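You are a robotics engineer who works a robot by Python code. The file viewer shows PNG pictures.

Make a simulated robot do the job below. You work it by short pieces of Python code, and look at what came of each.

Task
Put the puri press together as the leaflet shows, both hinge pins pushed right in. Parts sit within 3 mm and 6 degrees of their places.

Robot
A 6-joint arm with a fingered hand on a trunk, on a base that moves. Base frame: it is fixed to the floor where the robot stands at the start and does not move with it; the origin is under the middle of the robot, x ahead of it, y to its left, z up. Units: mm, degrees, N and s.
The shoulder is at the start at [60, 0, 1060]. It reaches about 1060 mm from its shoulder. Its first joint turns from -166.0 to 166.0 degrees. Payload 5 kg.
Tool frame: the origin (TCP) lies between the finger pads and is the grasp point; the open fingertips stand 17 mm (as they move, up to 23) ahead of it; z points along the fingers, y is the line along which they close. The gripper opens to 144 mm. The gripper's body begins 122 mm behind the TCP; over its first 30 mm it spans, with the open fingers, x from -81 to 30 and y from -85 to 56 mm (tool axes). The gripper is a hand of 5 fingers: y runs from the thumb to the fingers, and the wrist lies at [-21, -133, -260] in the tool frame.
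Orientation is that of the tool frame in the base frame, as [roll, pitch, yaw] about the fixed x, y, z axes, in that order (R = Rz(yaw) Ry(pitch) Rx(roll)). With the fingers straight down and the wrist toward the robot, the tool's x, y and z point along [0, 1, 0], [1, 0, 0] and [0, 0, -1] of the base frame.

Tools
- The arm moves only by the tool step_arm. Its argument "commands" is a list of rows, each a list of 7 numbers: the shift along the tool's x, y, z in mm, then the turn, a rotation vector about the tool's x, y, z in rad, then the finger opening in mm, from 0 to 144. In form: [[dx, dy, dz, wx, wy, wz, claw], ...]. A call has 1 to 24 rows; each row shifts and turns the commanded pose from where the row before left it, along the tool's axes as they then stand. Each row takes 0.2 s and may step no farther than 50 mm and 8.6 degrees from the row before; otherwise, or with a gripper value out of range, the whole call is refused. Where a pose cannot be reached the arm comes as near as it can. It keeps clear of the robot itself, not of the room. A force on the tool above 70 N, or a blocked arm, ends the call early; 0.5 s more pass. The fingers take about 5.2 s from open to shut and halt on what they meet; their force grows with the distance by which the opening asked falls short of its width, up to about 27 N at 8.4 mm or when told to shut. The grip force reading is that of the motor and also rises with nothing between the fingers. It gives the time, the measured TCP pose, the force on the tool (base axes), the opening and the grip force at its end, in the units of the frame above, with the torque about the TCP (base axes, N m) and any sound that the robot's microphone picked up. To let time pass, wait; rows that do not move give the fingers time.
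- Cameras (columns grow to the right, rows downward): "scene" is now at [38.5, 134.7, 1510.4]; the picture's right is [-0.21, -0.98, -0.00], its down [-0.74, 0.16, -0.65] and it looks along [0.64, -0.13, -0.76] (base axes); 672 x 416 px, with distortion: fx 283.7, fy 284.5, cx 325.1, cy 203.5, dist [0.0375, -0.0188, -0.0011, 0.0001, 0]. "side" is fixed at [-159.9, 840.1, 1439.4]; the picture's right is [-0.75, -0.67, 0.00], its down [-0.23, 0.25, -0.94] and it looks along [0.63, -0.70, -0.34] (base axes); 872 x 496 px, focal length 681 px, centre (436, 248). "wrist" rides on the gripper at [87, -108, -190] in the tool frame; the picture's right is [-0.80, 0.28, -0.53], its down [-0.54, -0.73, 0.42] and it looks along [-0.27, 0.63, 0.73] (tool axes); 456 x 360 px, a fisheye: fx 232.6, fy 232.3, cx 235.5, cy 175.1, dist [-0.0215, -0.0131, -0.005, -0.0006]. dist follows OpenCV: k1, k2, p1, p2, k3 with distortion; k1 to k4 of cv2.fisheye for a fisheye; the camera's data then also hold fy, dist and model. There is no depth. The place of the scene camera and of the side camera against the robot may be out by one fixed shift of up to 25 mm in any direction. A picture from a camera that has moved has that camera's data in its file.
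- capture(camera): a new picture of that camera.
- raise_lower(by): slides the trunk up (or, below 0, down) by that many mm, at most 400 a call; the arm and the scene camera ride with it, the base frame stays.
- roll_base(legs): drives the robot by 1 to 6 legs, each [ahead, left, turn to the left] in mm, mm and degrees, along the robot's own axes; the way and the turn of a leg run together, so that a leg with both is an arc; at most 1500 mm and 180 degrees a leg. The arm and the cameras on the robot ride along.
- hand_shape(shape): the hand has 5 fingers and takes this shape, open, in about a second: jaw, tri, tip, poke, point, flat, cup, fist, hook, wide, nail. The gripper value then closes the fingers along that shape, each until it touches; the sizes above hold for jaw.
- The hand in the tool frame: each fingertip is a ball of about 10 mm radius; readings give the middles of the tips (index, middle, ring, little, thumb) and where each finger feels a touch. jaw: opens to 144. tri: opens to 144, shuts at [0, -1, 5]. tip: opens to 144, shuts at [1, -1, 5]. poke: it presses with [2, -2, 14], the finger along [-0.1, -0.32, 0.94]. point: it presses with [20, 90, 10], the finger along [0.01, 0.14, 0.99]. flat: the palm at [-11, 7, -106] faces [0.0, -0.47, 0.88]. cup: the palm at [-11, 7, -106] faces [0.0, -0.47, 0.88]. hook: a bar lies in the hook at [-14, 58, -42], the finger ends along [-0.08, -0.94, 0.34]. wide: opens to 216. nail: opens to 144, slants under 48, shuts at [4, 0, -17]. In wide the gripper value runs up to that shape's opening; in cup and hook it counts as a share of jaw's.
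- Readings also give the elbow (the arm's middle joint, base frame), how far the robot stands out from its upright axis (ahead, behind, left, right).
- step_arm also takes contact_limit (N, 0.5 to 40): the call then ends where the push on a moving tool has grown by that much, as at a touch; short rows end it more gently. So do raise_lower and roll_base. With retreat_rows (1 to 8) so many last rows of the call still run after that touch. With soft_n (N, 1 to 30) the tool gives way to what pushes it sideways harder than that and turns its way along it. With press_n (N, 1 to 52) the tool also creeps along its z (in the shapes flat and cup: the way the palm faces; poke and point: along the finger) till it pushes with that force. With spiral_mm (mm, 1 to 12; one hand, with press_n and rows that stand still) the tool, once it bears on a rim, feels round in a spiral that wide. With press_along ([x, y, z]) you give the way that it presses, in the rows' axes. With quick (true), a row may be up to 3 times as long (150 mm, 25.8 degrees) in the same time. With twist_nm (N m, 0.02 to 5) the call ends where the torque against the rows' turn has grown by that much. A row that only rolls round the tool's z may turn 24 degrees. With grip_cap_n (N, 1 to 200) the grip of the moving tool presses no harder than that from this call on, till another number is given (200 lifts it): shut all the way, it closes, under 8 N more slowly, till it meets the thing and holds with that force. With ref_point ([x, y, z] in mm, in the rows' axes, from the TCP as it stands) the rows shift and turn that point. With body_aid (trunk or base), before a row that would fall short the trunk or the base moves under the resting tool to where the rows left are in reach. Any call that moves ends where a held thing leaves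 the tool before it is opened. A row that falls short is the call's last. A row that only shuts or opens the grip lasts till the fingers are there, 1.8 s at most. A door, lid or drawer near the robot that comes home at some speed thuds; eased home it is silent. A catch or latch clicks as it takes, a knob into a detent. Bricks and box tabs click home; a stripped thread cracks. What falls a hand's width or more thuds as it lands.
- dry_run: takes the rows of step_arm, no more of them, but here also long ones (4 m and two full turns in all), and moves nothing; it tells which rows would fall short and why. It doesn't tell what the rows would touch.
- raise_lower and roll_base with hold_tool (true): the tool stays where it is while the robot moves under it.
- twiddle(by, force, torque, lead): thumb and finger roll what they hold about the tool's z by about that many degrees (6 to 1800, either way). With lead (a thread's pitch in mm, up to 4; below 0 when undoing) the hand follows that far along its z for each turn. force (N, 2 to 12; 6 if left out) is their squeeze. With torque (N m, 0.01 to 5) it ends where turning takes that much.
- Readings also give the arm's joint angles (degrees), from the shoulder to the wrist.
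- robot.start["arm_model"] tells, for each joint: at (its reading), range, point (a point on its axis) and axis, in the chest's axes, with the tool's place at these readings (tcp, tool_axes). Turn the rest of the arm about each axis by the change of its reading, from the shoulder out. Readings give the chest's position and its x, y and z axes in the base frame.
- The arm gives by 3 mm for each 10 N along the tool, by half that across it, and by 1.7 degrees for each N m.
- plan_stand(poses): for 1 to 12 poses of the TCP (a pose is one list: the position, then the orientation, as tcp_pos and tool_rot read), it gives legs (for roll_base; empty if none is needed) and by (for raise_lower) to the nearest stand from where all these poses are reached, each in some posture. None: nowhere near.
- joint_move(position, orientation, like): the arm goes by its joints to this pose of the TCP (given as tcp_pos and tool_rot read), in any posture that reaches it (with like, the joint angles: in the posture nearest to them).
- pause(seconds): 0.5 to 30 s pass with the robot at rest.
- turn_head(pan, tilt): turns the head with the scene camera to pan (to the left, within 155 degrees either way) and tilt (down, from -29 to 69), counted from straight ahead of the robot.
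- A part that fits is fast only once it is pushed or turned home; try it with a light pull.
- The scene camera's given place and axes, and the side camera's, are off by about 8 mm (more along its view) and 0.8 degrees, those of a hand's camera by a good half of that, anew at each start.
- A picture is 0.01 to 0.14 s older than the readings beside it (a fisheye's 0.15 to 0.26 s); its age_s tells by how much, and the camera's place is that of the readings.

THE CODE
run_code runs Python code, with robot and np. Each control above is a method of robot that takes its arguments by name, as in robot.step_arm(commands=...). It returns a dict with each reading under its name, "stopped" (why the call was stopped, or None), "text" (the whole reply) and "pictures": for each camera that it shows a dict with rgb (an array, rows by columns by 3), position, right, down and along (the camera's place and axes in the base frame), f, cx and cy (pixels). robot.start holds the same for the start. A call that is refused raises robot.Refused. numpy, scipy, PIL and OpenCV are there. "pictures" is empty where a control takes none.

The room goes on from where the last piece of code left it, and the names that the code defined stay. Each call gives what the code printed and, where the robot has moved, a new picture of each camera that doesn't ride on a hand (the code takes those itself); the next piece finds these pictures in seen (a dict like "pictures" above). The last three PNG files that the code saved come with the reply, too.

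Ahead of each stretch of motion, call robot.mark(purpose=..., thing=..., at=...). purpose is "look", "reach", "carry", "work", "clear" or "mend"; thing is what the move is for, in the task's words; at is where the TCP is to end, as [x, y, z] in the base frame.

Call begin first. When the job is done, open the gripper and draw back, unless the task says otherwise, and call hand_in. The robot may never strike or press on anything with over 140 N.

Request:
begin()

```text
The code runs in /workdir/runs/start0.
time: 0.0
tcp_pos: [322.3, -322.2, 1075.3]
tool_rot: [180.0, 0.0, 90.0]
ft_force: [0.0, 0.4, 0.5]
moment: [-0.02, -0.01, 0.0]
grip_width: 143.6
grip_force: 0.1
shape: jaw
fingertips: [[8.4, 80.6, 4.8], [-16.8, 82.6, 6.2], [-39.6, 83.3, -0.6], [-60.5, 79.4, -26.2], [0.0, -82.8, 2.6]]
joint angles: [69.4, -12.5, 0.0, 118.9, 17.2, 76.2, -105.1]
elbow: [48.1, 37.3, 1414.3]
trunk travel left (down, up): [-469.0, 121.0]
robot x, y, heading: [-2.5, -2.2, 0.0]
stands out: [430.0, 319.0, 319.0, 411.0]
chest position: [-0.3, -0.8, 1059.4]
chest axes: [[1.0, 0.0, 0.0], [0.0, 1.0, 0.0003], [0.0, -0.0003, 1.0]]
head pan, tilt: [-11.9, 49.4]
at 0 s; pictures: scene, side
```

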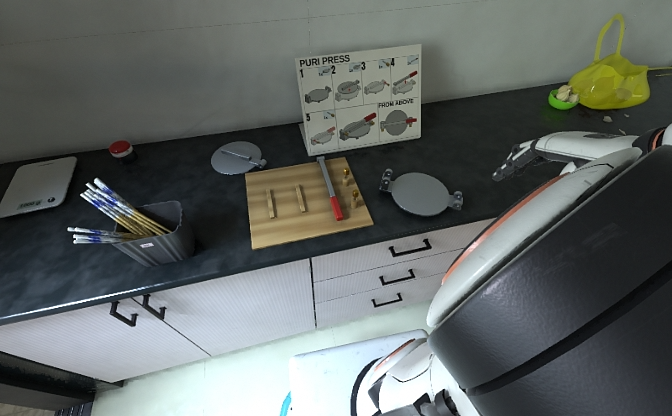

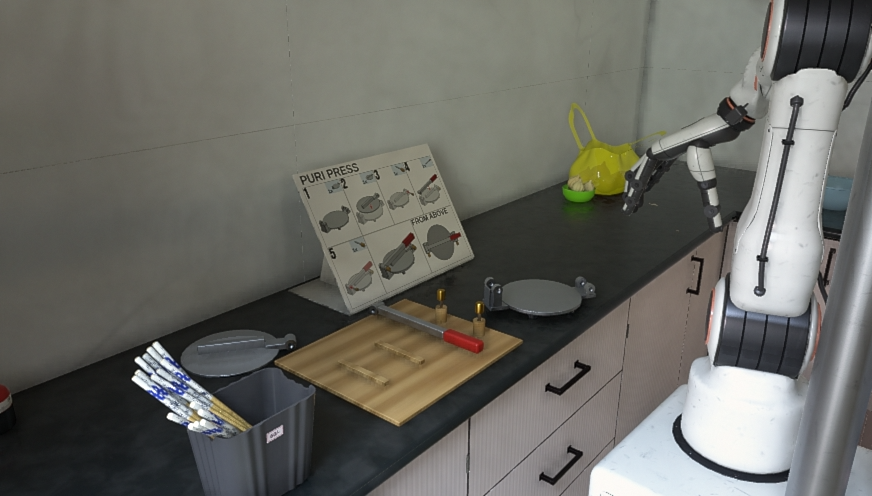

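```python
import cv2, json
from PIL import Image
print(robot.start.keys())
print(robot.start['arm_model'])
for k,p in robot.start['pictures'].items():
    print(k,{a:b for a,b in p.items() if a!='rgb'})
def crop(p,box,s,name):
    im=p['rgb'] if isinstance(p,dict) else p
    x0,y0,x1,y1=box
    c=cv2.resize(im[y0:y1,x0:x1],None,fx=s,fy=s,interpolation=cv2.INTER_CUBIC)
    Image.fromarray(c).save(name)
P=robot.start['pictures']
crop(P['scene'],(285,35,435,165),7,'a.png')
crop(P['side'],(280,135,490,325),6,'b.png')
crop(P['side'],(170,260,620,440),3,'c.png')
```

```text
dict_keys(['stopped', 'text', 'time', 'tcp_pos', 'tool_rot', 'ft_force', 'moment', 'grip_width', 'grip_force', 'shape', 'fingertips', 'joint angles', 'elbow', 'trunk travel left (down, up)', 'robot x, y, heading', 'stands out', 'chest position', 'chest axes', 'head pan, tilt', 'pictures', 'arm_model'])
{'at': [69.4, -12.46, 0.0, 118.93, 17.19, 76.17, -105.12], 'range': [[-164.0, 164.0], [-84.0, 118.0], [0.0, 0.0], [2.0, 147.0], [-164.0, 164.0], [-164.0, 164.0], [-172.0, 172.0]], 'point': [[60.0, 0.3, -171.4], [60.0, 0.3, 0.2], [51.9, 21.8, 103.9], [46.6, 36.1, 354.1], [94.8, -92.2, 354.4], [188.9, -342.6, 275.4], [231.0, -342.7, 219.5]], 'axis': [[0.0, -0.0003, -1.0], [0.9361, 0.3518, -0.0001], [0.0, 0.0, 0.0], [0.9361, 0.3518, -0.0001], [0.3373, -0.8978, -0.2833], [0.9686, -0.2259, 0.1036], [0.6018, -0.0002, -0.7987]], 'slides': [False, False, False, False, False, False, False], 'tcp': [322.2, -321.4, 15.2], 'tool_axes': [[0.0001, 1.0, -0.0003], [1.0, -0.0001, -0.0001], [-0.0001, -0.0003, -1.0]]}
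scene {'position': array([  38.5,  134.7, 1510.4]), 'right': array([-2.054e-01, -9.787e-01, -3.000e-04]), 'down': array([-0.7429,  0.1561, -0.6509]), 'along': array([ 0.6371, -0.1335, -0.7591]), 'f': 283.7, 'cx': 325.1, 'cy': 203.5, 'fy': 284.5, 'dist': array([ 0.0375, -0.0188, -0.0011,  0.0001,  0.    ]), 'model': 'radial', 'age_s': 0.046}
wrist {'position': array([ 213. , -236.1, 1265. ]), 'right': array([ 0.283 , -0.7966,  0.5342]), 'down': array([-0.7253, -0.5421, -0.4242]), 'along': array([ 0.6275, -0.2675, -0.7313]), 'f': 232.6, 'cx': 235.5, 'cy': 175.1, 'fy': 232.3, 'dist': array([-0.0215, -0.0131, -0.005 , -0.0006]), 'model': 'fisheye', 'age_s': 0.208}
side {'position': array([-159.9,  840.1, 1439.4]), 'right': array([-0.7467, -0.6651,  0.    ]), 'down': array([-0.2265,  0.2543, -0.9402]), 'along': array([ 0.6254, -0.7021, -0.3405]), 'f': 681.4, 'cx': 436.0, 'cy': 248.0, 'age_s': 0.028}
at 0 s; pictures: a.png, b.png, c.png
```

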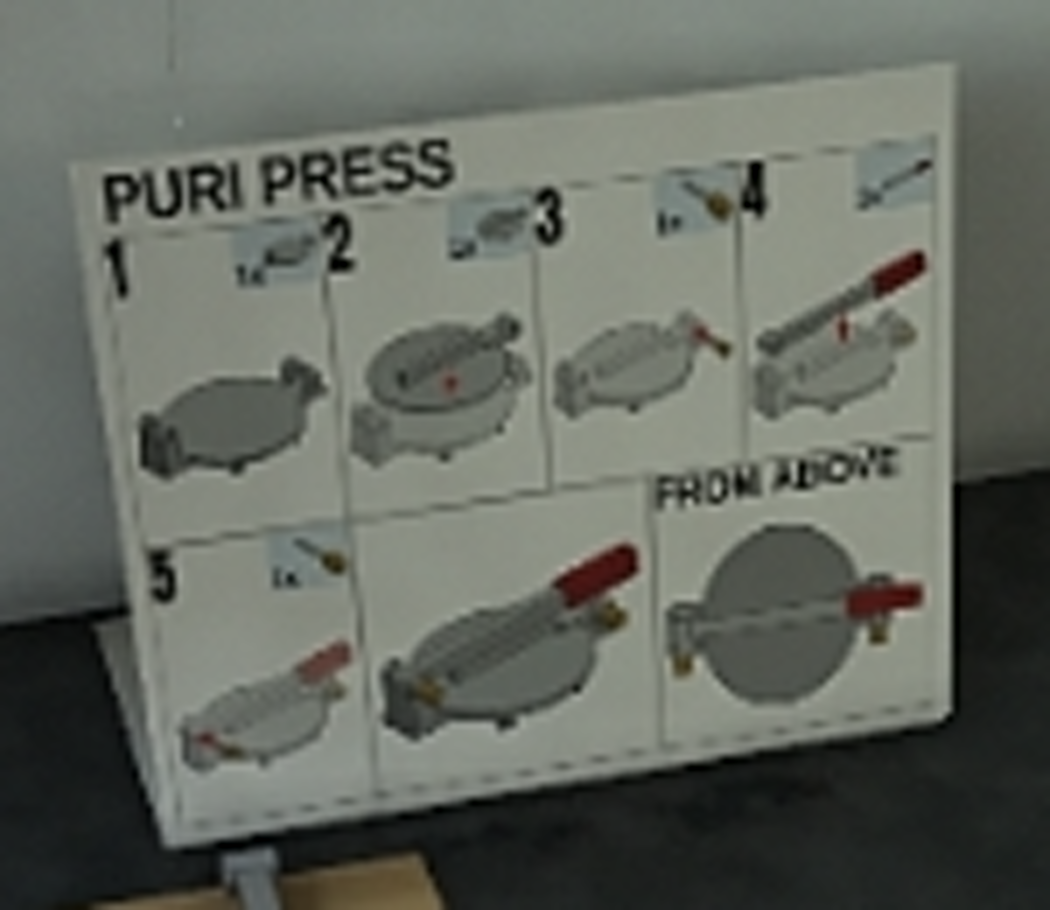

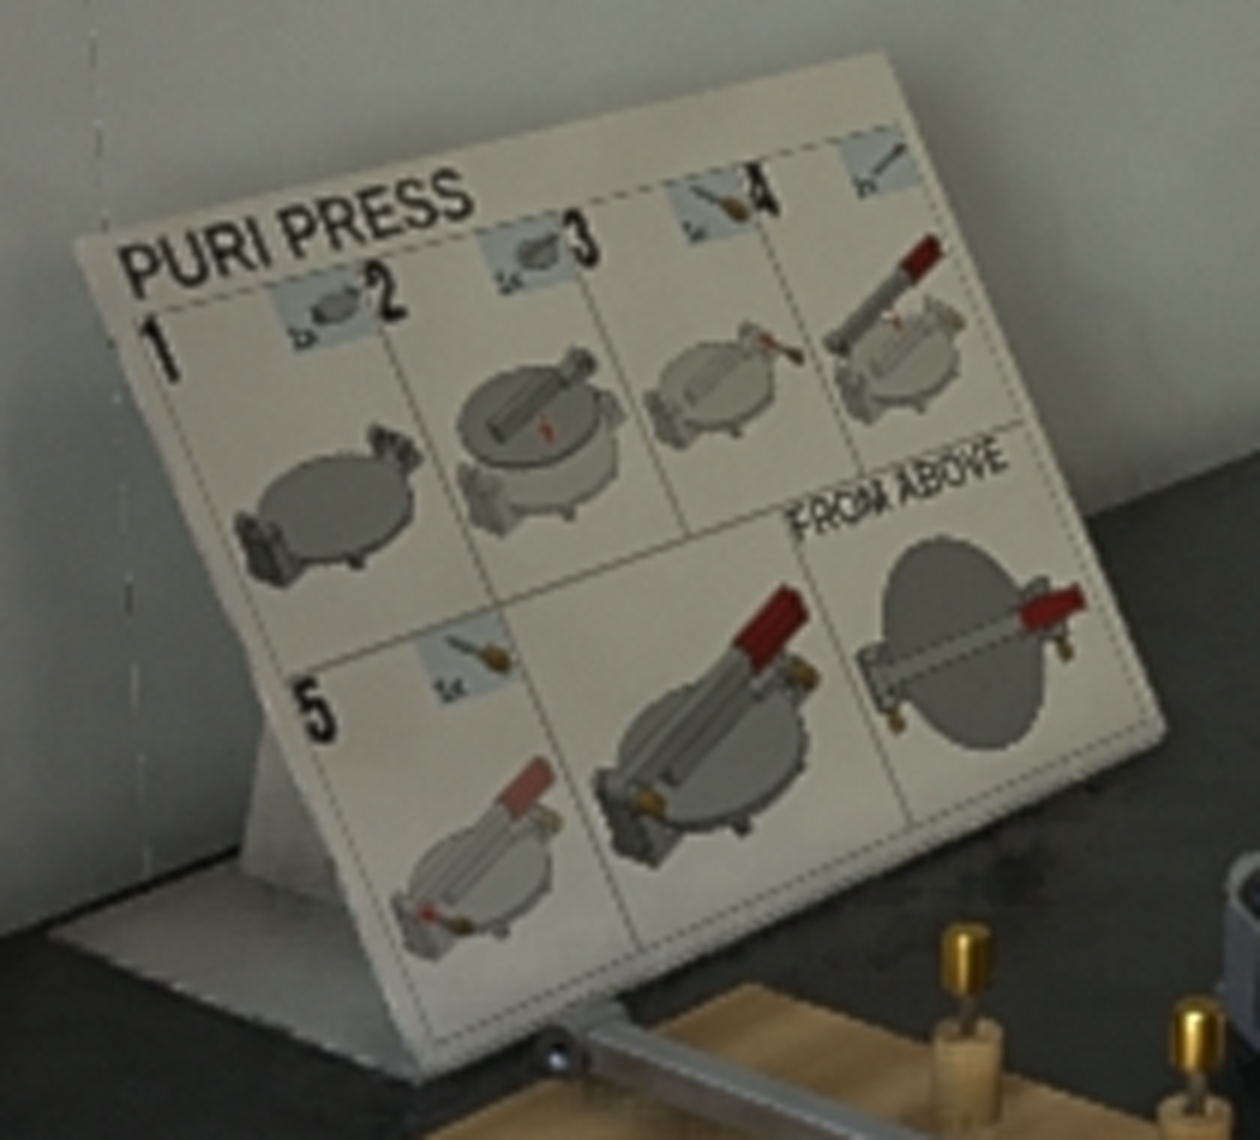

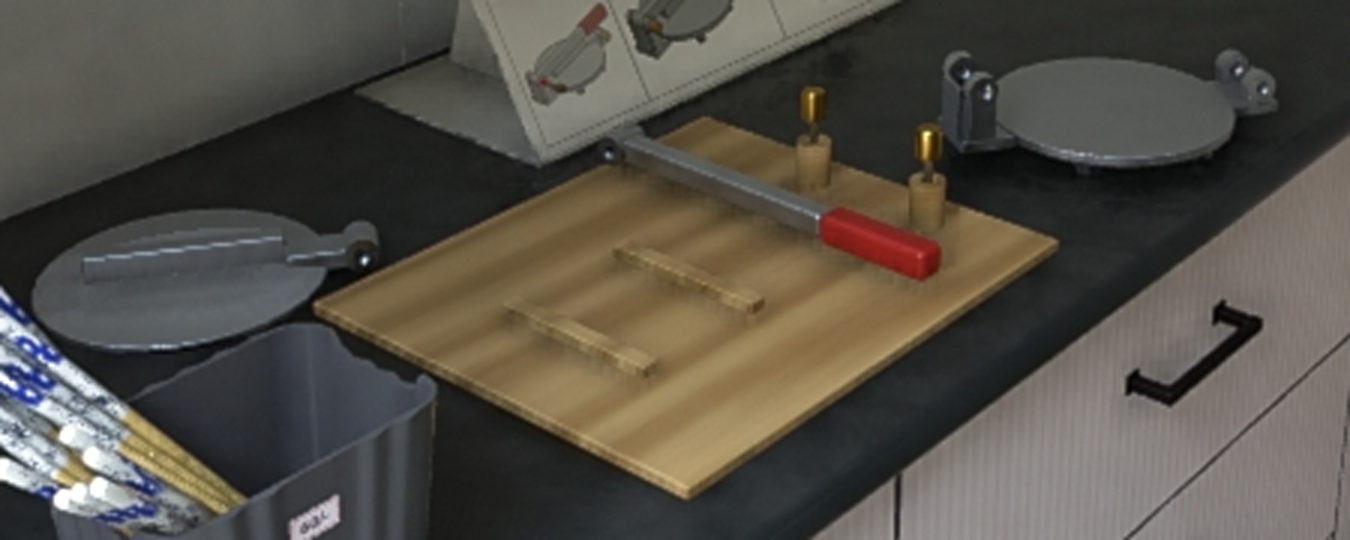

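```python
crop(P['scene'],(195,125,480,260),5,'a.png')
crop(P['wrist'],(0,0,456,360),3,'b.png')
crop(P['side'],(420,265,610,365),7,'c.png')
```

```text
at 0 s; pictures: a.png, b.png, c.png
```

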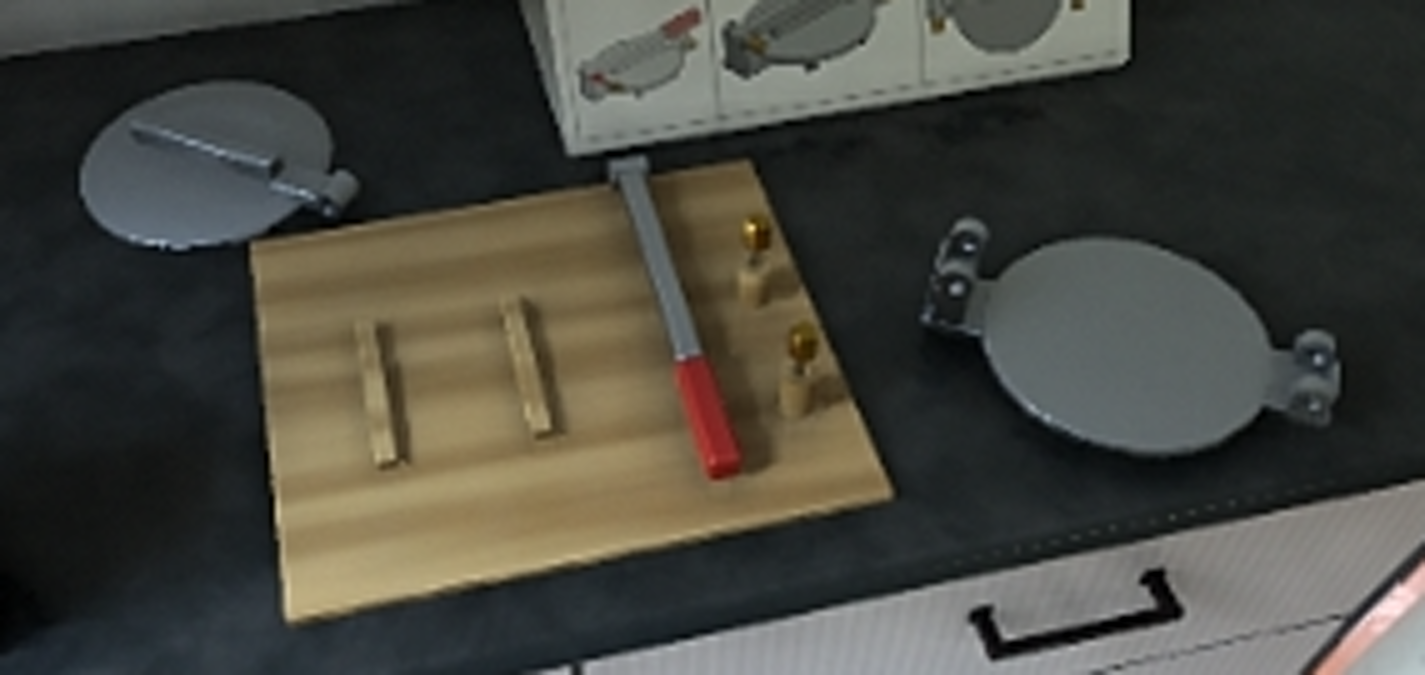

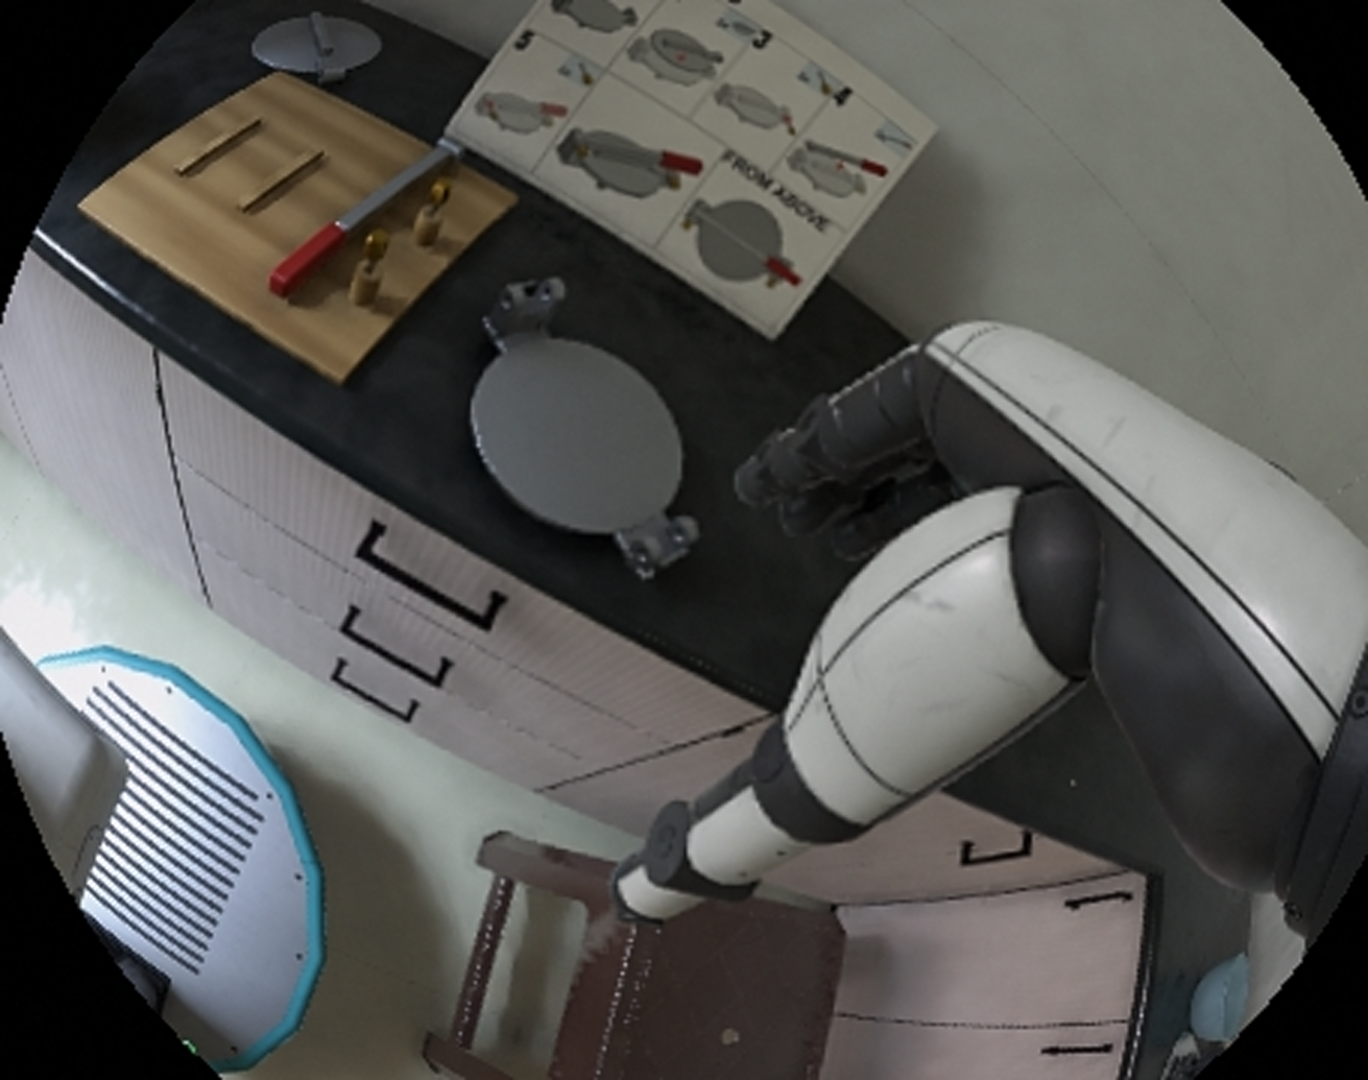

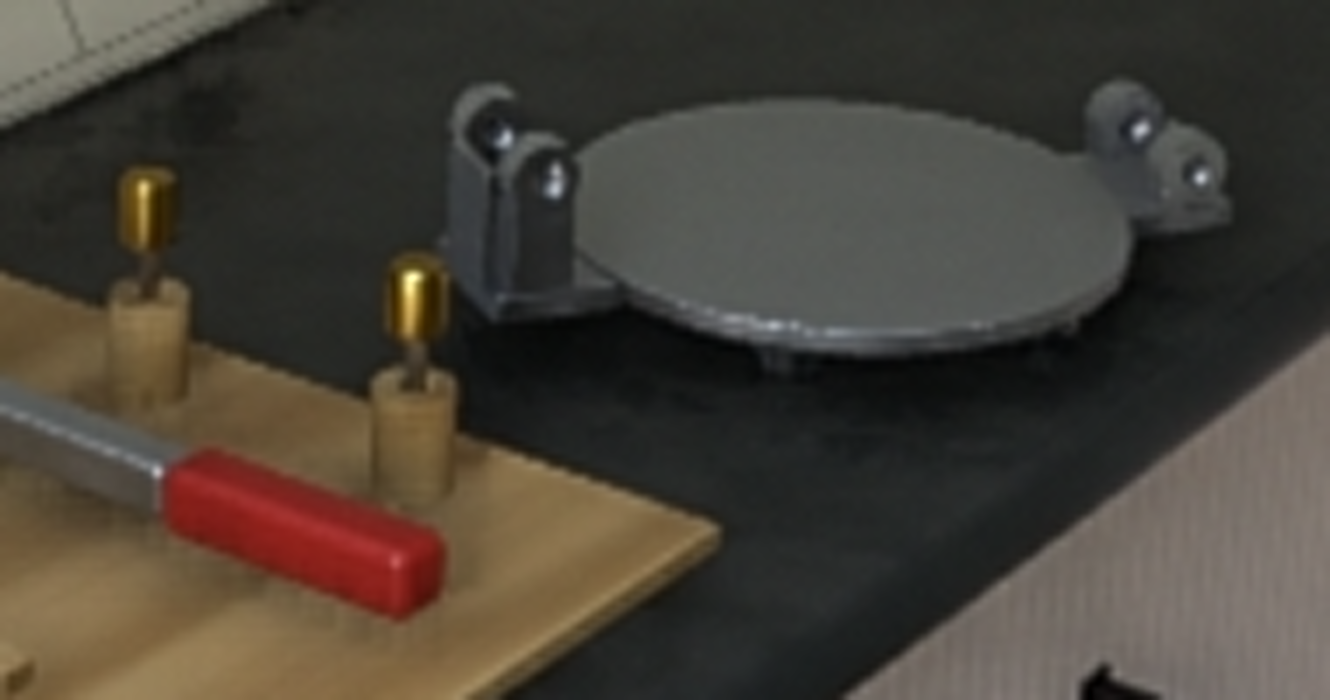

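```python
from scipy.spatial.transform import Rotation as Rot
from scipy.optimize import least_squares
np.set_printoptions(precision=2,suppress=True,linewidth=150)
def camR(p):
    R=np.stack([p['right'],p['down'],p['along']],1).astype(float)
    u,s,vt=np.linalg.svd(R); return u@vt
def KK(p): return np.array([[p['f'],0,p['cx']],[0,p.get('fy',p['f']),p['cy']],[0,0,1.]])
def proj(p,X):
    X=np.atleast_2d(np.array(X,float)); c=(X-p['position'])@camR(p)
    m=p.get('model')
    if m=='fisheye':
        r=np.hypot(c[:,0],c[:,1])+1e-12; th=np.arctan2(r,c[:,2]); k=p['dist']
        td=th*(1+k[0]*th**2+k[1]*th**4+k[2]*th**6+k[3]*th**8)
        x=c[:,0]/r*td; y=c[:,1]/r*td
    else:
        x=c[:,0]/c[:,2]; y=c[:,1]/c[:,2]
        if 'dist' in p and p['dist'] is not None:
            k1,k2,p1,p2,k3=p['dist']; r2=x*x+y*y; g=1+k1*r2+k2*r2**2+k3*r2**3
            x,y=x*g+2*p1*x*y+p2*(r2+2*x*x), y*g+p1*(r2+2*y*y)+2*p2*x*y
    return np.stack([p['f']*x+p['cx'],p.get('fy',p['f'])*y+p['cy']],1)
def ray(p,uv):
    uv=np.array(uv,float).reshape(-1,1,2); m=p.get('model')
    if m=='fisheye':
        x=(uv[:,0,0]-p['cx'])/p['f']; y=(uv[:,0,1]-p['cy'])/p['fy']; td=np.hypot(x,y)+1e-12; th=td.copy(); k=p['dist']
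        for i in range(30): th=td/(1+k[0]*th**2+k[1]*th**4+k[2]*th**6+k[3]*th**8)
        d=np.stack([np.sin(th)*x/td,np.sin(th)*y/td,np.cos(th)],1)
    else:
        n=cv2.undistortPoints(uv,KK(p),np.array(p.get('dist',np.zeros(5)),float)).reshape(-1,2)
        d=np.c_[n,np.ones(len(n))]; d/=np.linalg.norm(d,axis=1)[:,None]
    return d@camR(p).T
def onz(p,uv,z):
    d=ray(p,uv); t=(z-p['position'][2])/d[:,2]; return np.squeeze(p['position']+d*t[:,None])
def tri(obs):
    A=np.zeros((3,3)); b=np.zeros(3)
    for p,uv in obs:
        d=ray(p,uv)[0]; M=np.eye(3)-np.outer(d,d); A+=M; b+=M@p['position']
    X=np.linalg.solve(A,b)
    return X,[np.round(proj(p,X)[0]-uv,1) for p,uv in obs]
def cap(cam,n=1):
    ps=[robot.capture(camera=cam) for i in range(n)]
    p=dict(ps[-1]['pictures'][cam])
    p['rgbf']=np.mean([q['pictures'][cam]['rgb'].astype(np.float32) for q in ps],0)
    p['rgb']=np.clip(p['rgbf']+.5,0,255).astype(np.uint8)
    p['rd']={k:v for k,v in ps[-1].items() if k not in('pictures',)}
    return p
def zoom(p,box,s,name=None,gamma=0.7,pts=None,grid=10,lines=None):
    im=p.get('rgbf',p['rgb']).astype(np.float32)
    x0,y0,x1,y1=box
    c=cv2.resize(im[y0:y1,x0:x1],None,fx=s,fy=s,interpolation=cv2.INTER_CUBIC)
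    c=(np.clip(c/255,0,1)**gamma*255).astype(np.uint8).copy()
    T=lambda u,v:(int(round((u-x0+.5)*s-.5)),int(round((v-y0+.5)*s-.5)))
    if grid:
        for u in range((x0//grid+1)*grid,x1,grid):
            a=T(u,y0)[0]; cv2.line(c,(a,0),(a,8),(255,255,0),1); cv2.putText(c,str(u),(a-12,20),0,0.4,(255,255,0),1)
            for v in range((y0//grid+1)*grid,y1,grid): cv2.circle(c,T(u,v),1,(255,255,0),-1)
        for v in range((y0//grid+1)*grid,y1,grid):
            a=T(x0,v)[1]; cv2.line(c,(0,a),(8,a),(255,255,0),1); cv2.putText(c,str(v),(10,a+4),0,0.4,(255,255,0),1)
    if pts is not None:
        for u,v in pts: cv2.circle(c,T(u,v),2,(255,0,255),-1)
    if lines is not None:
        for L in lines:
            cv2.polylines(c,[np.array([T(u,v) for u,v in L],np.int32)],False,(0,255,0),1,cv2.LINE_AA)
    if name: Image.fromarray(c).save(name)
    return c
S0=cap('scene',6); D0=cap('side',6); W0=cap('wrist',6)
print(W0['rd'])
zoom(S0,(200,130,390,260),7,'a.png')
zoom(D0,(265,275,535,435),5,'b.png')
zoom(W0,(15,0,195,135),7,'c.png')
```

```text
{'stopped': None, 'text': 'taken', 'taken': ''}
at 0 s; pictures: a.png, b.png, c.png
```

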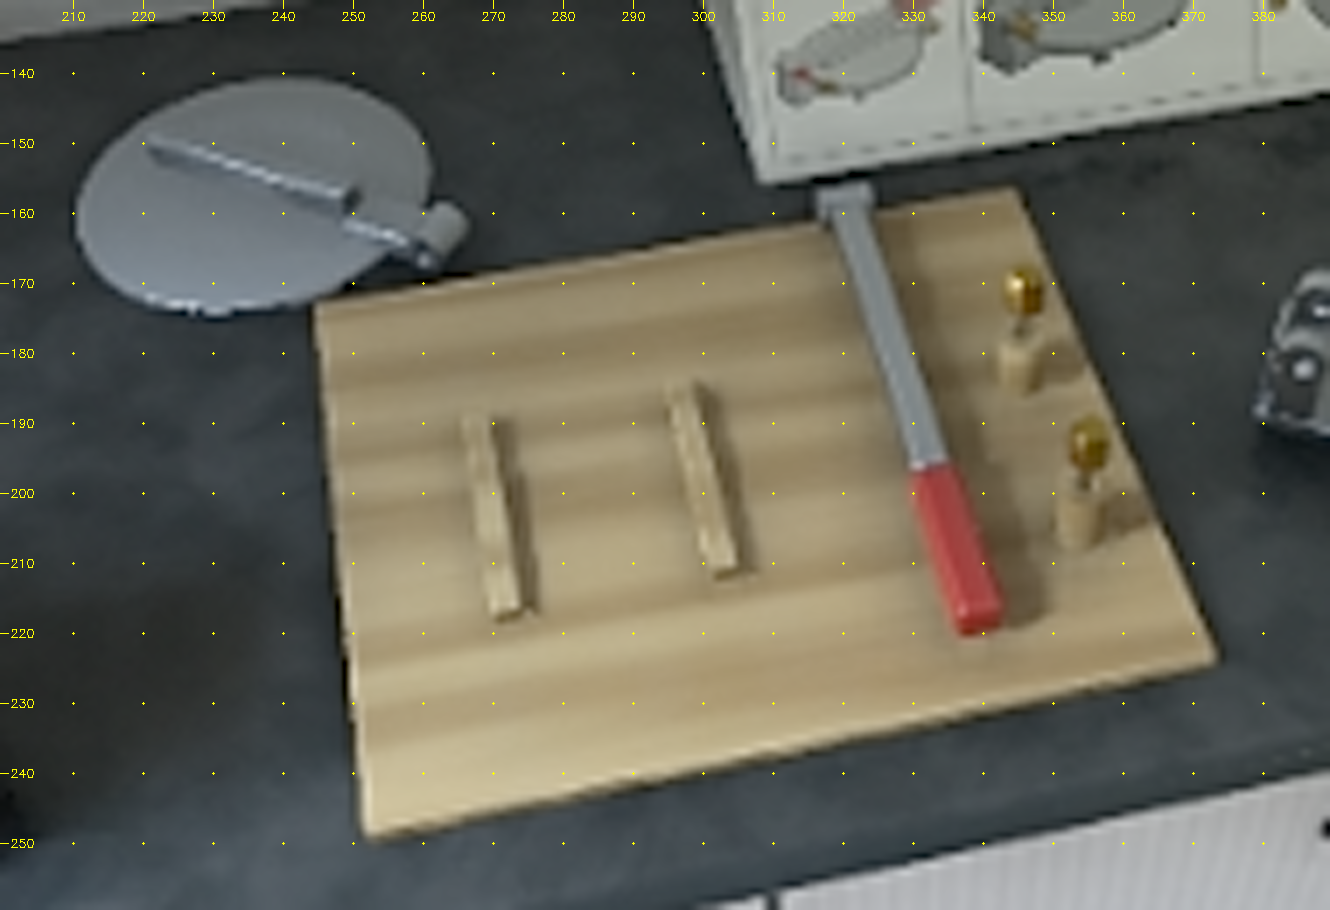

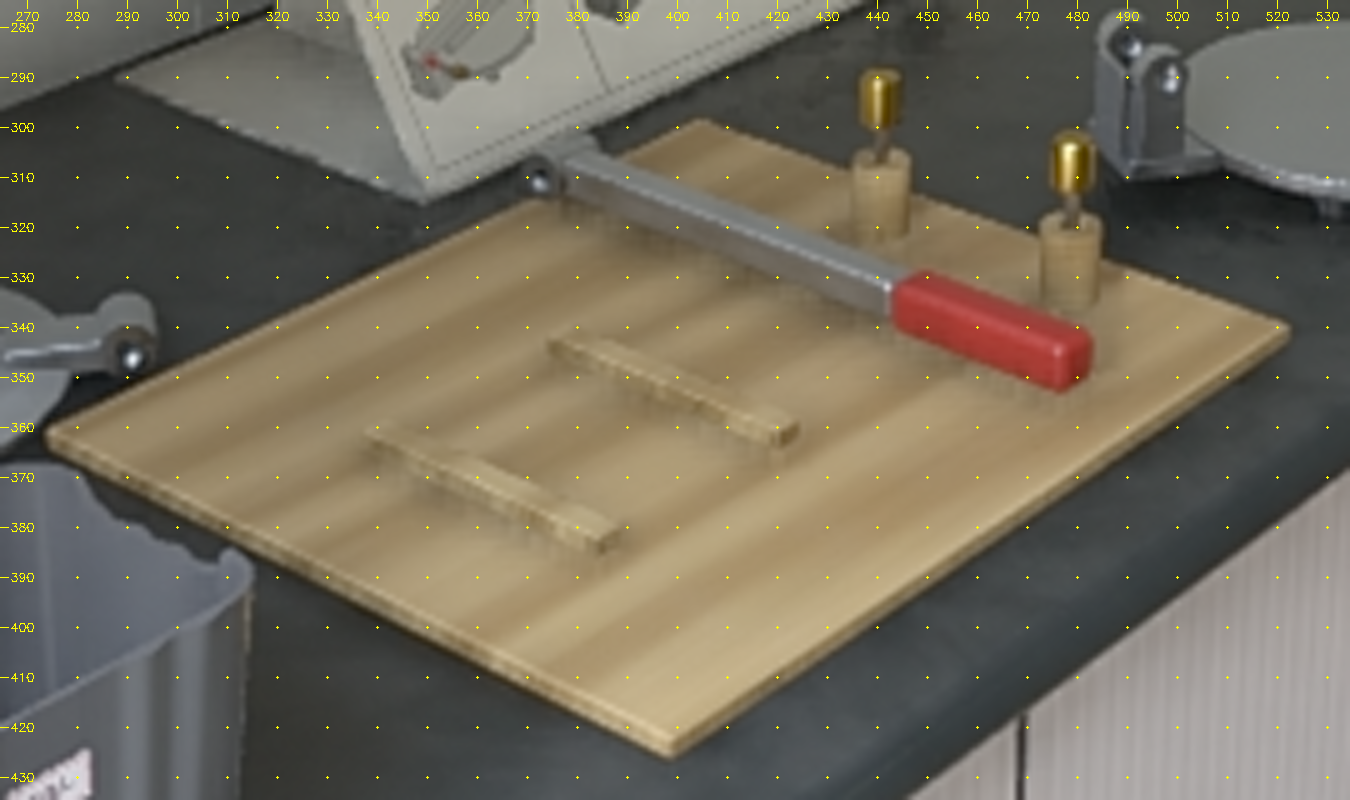

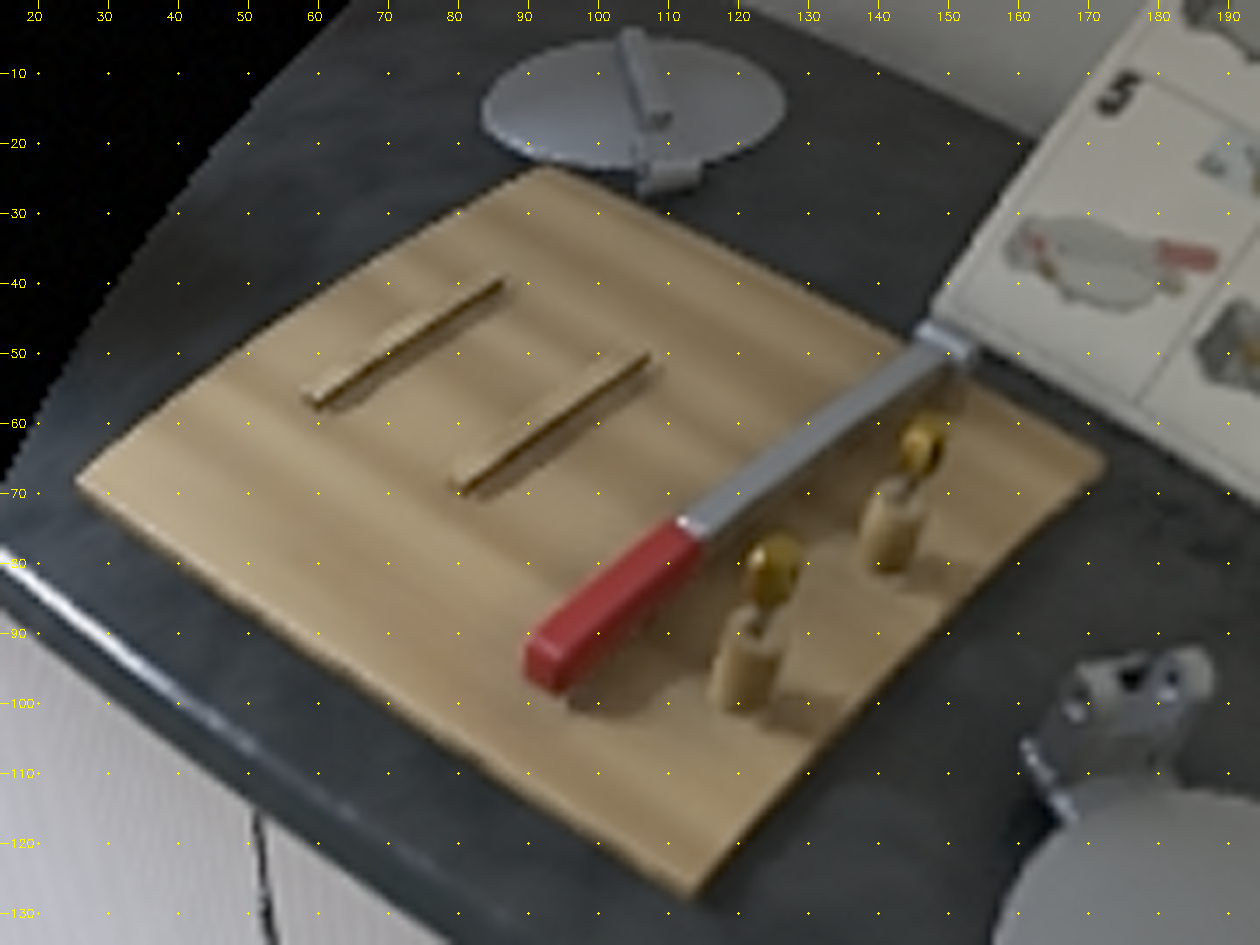

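```python
def zp(box,s,x,y): return ((x+.5)/s-.5+box[0],(y+.5)/s-.5+box[1])
s_=lambda x,y:zp((200,130),7,x,y); d_=lambda x,y:zp((265,275),5,x,y); w_=lambda x,y:zp((15,0),7,x,y)
OB={
'c_fl':[(S0,s_(313,306)),(D0,d_(46,429)),(W0,w_(543,163))],
'c_fr':[(S0,s_(1016,186)),(D0,d_(703,118)),(W0,w_(1107,461))],
'c_nr':[(S0,s_(1218,655)),(D0,d_(1291,326)),(W0,w_(692,895))],
'c_nl':[(S0,s_(363,835)),(D0,d_(671,745)),(W0,w_(74,481))],
'pinfar':[(S0,s_(1023,290)),(D0,d_(880,98)),(W0,w_(923,445))],
'pinnear':[(S0,s_(1089,443)),(D0,d_(1072,162)),(W0,w_(773,570))],
'redstart':[(S0,s_(930,466)),(D0,d_(910,279)),(W0,w_(688,528))],
}
for k,o in OB.items():
    print(k,*tri(o), tri(o[:2])[0], tri([o[0],o[2]])[0], tri(o[1:])[0])
zoom(S0,(370,160,475,225),12,'a.png')
zoom(D0,(475,268,605,328),10,'b.png')
zoom(W0,(145,85,250,200),10,'c.png')
```

```text
c_fl [744.95 252.49 866.03] [array([0.6, 3.3]), array([-3.2, -5.1]), array([0.4, 0.1])] [749.3  250.87 862.93] [748.17 253.3  870.07] [740.1  252.47 862.91]
c_fr [757.86 -84.59 869.06] [array([-0.1,  3.1]), array([-3. , -5.4]), array([0.2, 1.1])] [766.31 -91.5  861.21] [757.92 -84.03 877.16] [752.66 -83.05 866.27]
c_nr [473.67 -97.85 862.52] [array([0.7, 2.5]), array([-4.7, -4.4]), array([-0.6,  2.2])] [ 474.51 -101.14  858.05] [477.28 -96.74 867.45] [470.29 -97.81 861.05]
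c_nl [459.43 240.01 860.07] [array([1.6, 3.1]), array([-5.7, -5. ]), array([-0.5,  0.7])] [457.93 240.32 860.29] [465.71 243.37 860.19] [455.72 237.9  857.89]
pinfar [634.05 -54.74 922.14] [array([0.5, 2.7]), array([-3.4, -4.8]), array([-0.3,  1.3])] [637.09 -57.99 917.64] [637.67 -53.86 926.4 ] [630.09 -54.6  920.07]
pinnear [545.28 -59.13 920.91] [array([0.5, 2.4]), array([-4. , -4.9]), array([-0.8,  2.1])] [546.95 -62.23 916.14] [548.71 -58.22 925.62] [541.98 -59.12 919.3 ]
redstart [576.83  -3.34 884.05] [array([1. , 2.7]), array([-4.6, -5.1]), array([-0.8,  1.6])] [576.66  -4.42 881.36] [583.05  -1.69 886.42] [572.85  -4.32 882.19]
at 0 s; pictures: a.png, b.png, c.png
```

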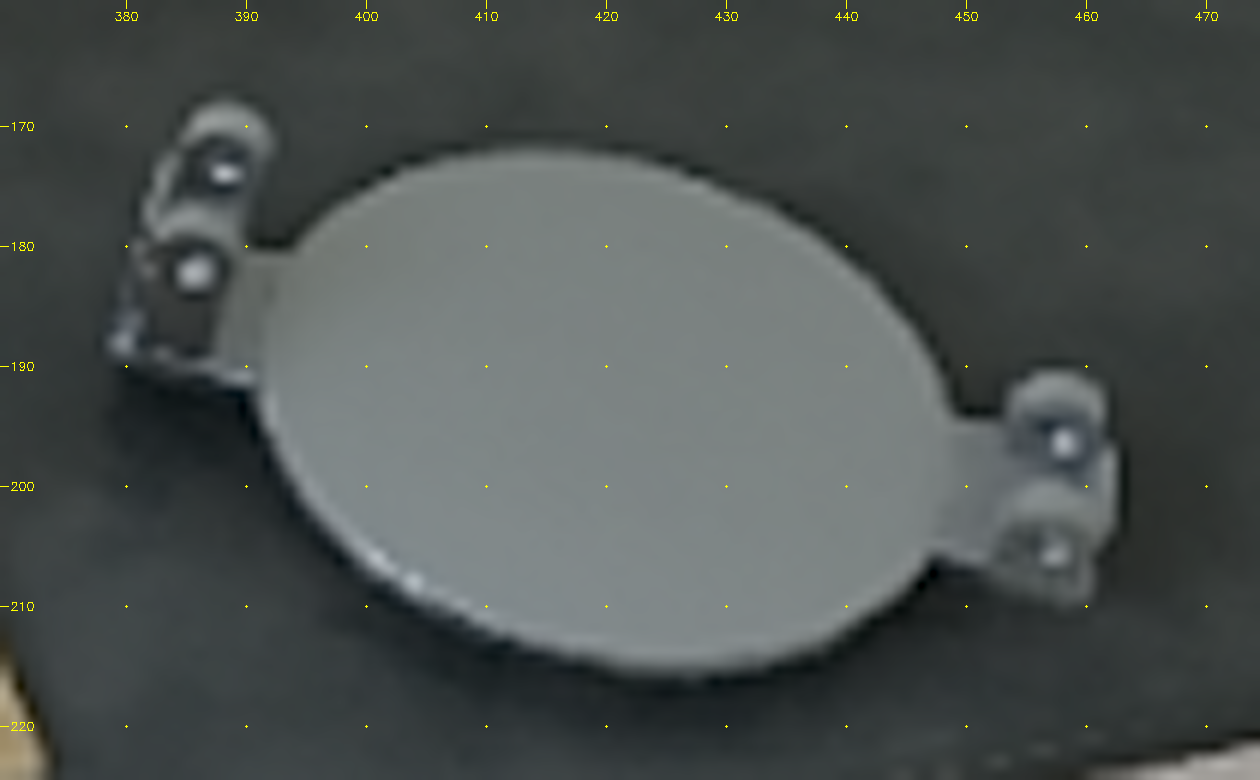

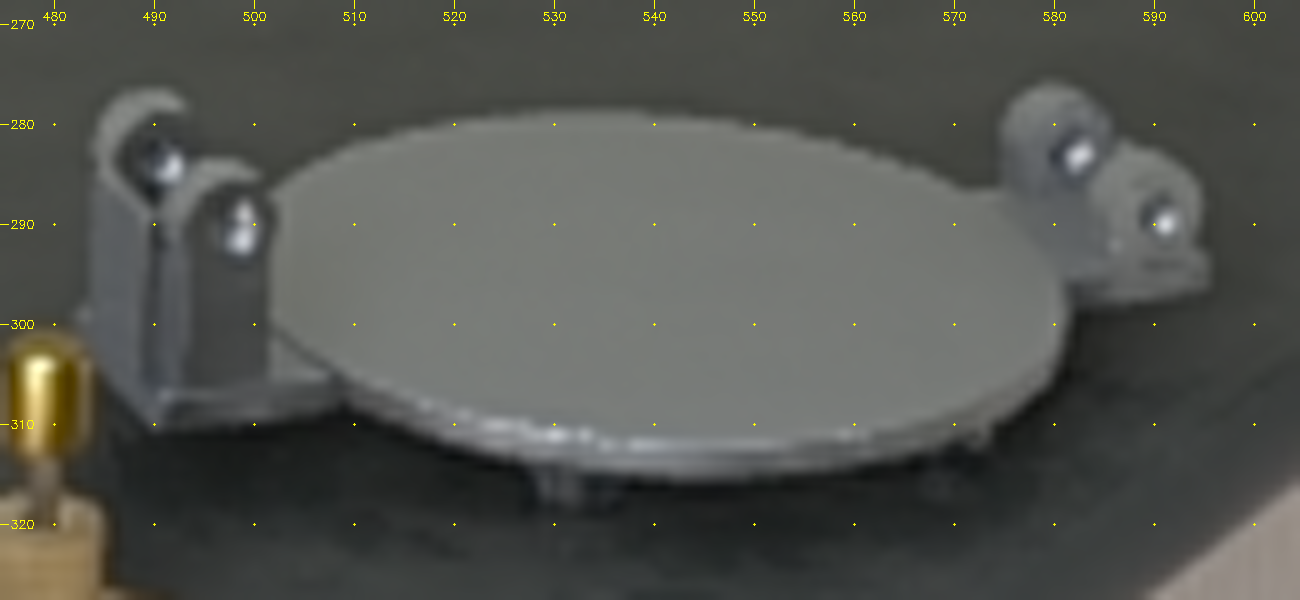

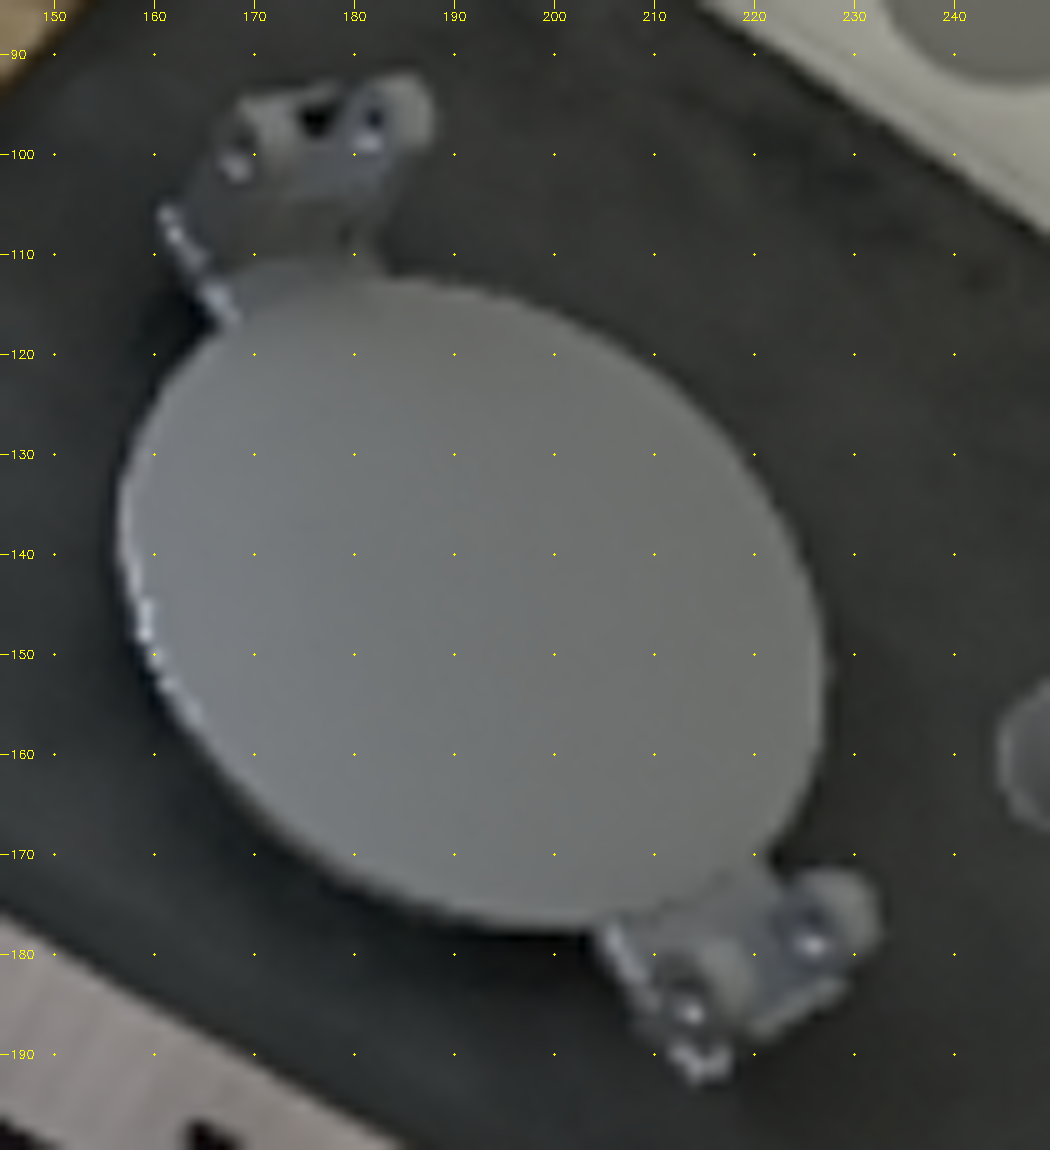

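```python
def pose(r): return np.array(r['tcp_pos'],float), Rot.from_euler('xyz',r['tool_rot'],degrees=True).as_matrix()
t0,R0=pose(robot.start)
tips=t0+np.array(robot.start['fingertips'])@R0.T
a=zoom(S0,(285,35,435,165),5); b=zoom(D0,(280,135,490,330),4)
def hcat(L,name):
    h=max(x.shape[0] for x in L); im=np.hstack([np.pad(x,((0,h-x.shape[0]),(0,0),(0,0))) for x in L]); Image.fromarray(im).save(name); print([x.shape for x in L])
hcat([a,b],'a.png')
zoom(W0,(135,0,330,200),6,'b.png',pts=proj(W0,tips))
hcat([zoom(S0,(480,125,580,200),7,pts=proj(S0,tips)),zoom(D0,(610,140,740,240),6,pts=proj(D0,tips))],'c.png')
print(proj(W0,tips))
```

```text
[(650, 750, 3), (780, 840, 3)]
[(525, 700, 3), (600, 780, 3)]
[[245.16 164.31]
 [260.66 174.85]
 [277.59 181.88]
 [302.88 184.81]
 [205.01 299.74]]
at 0 s; pictures: a.png, b.png, c.png
```

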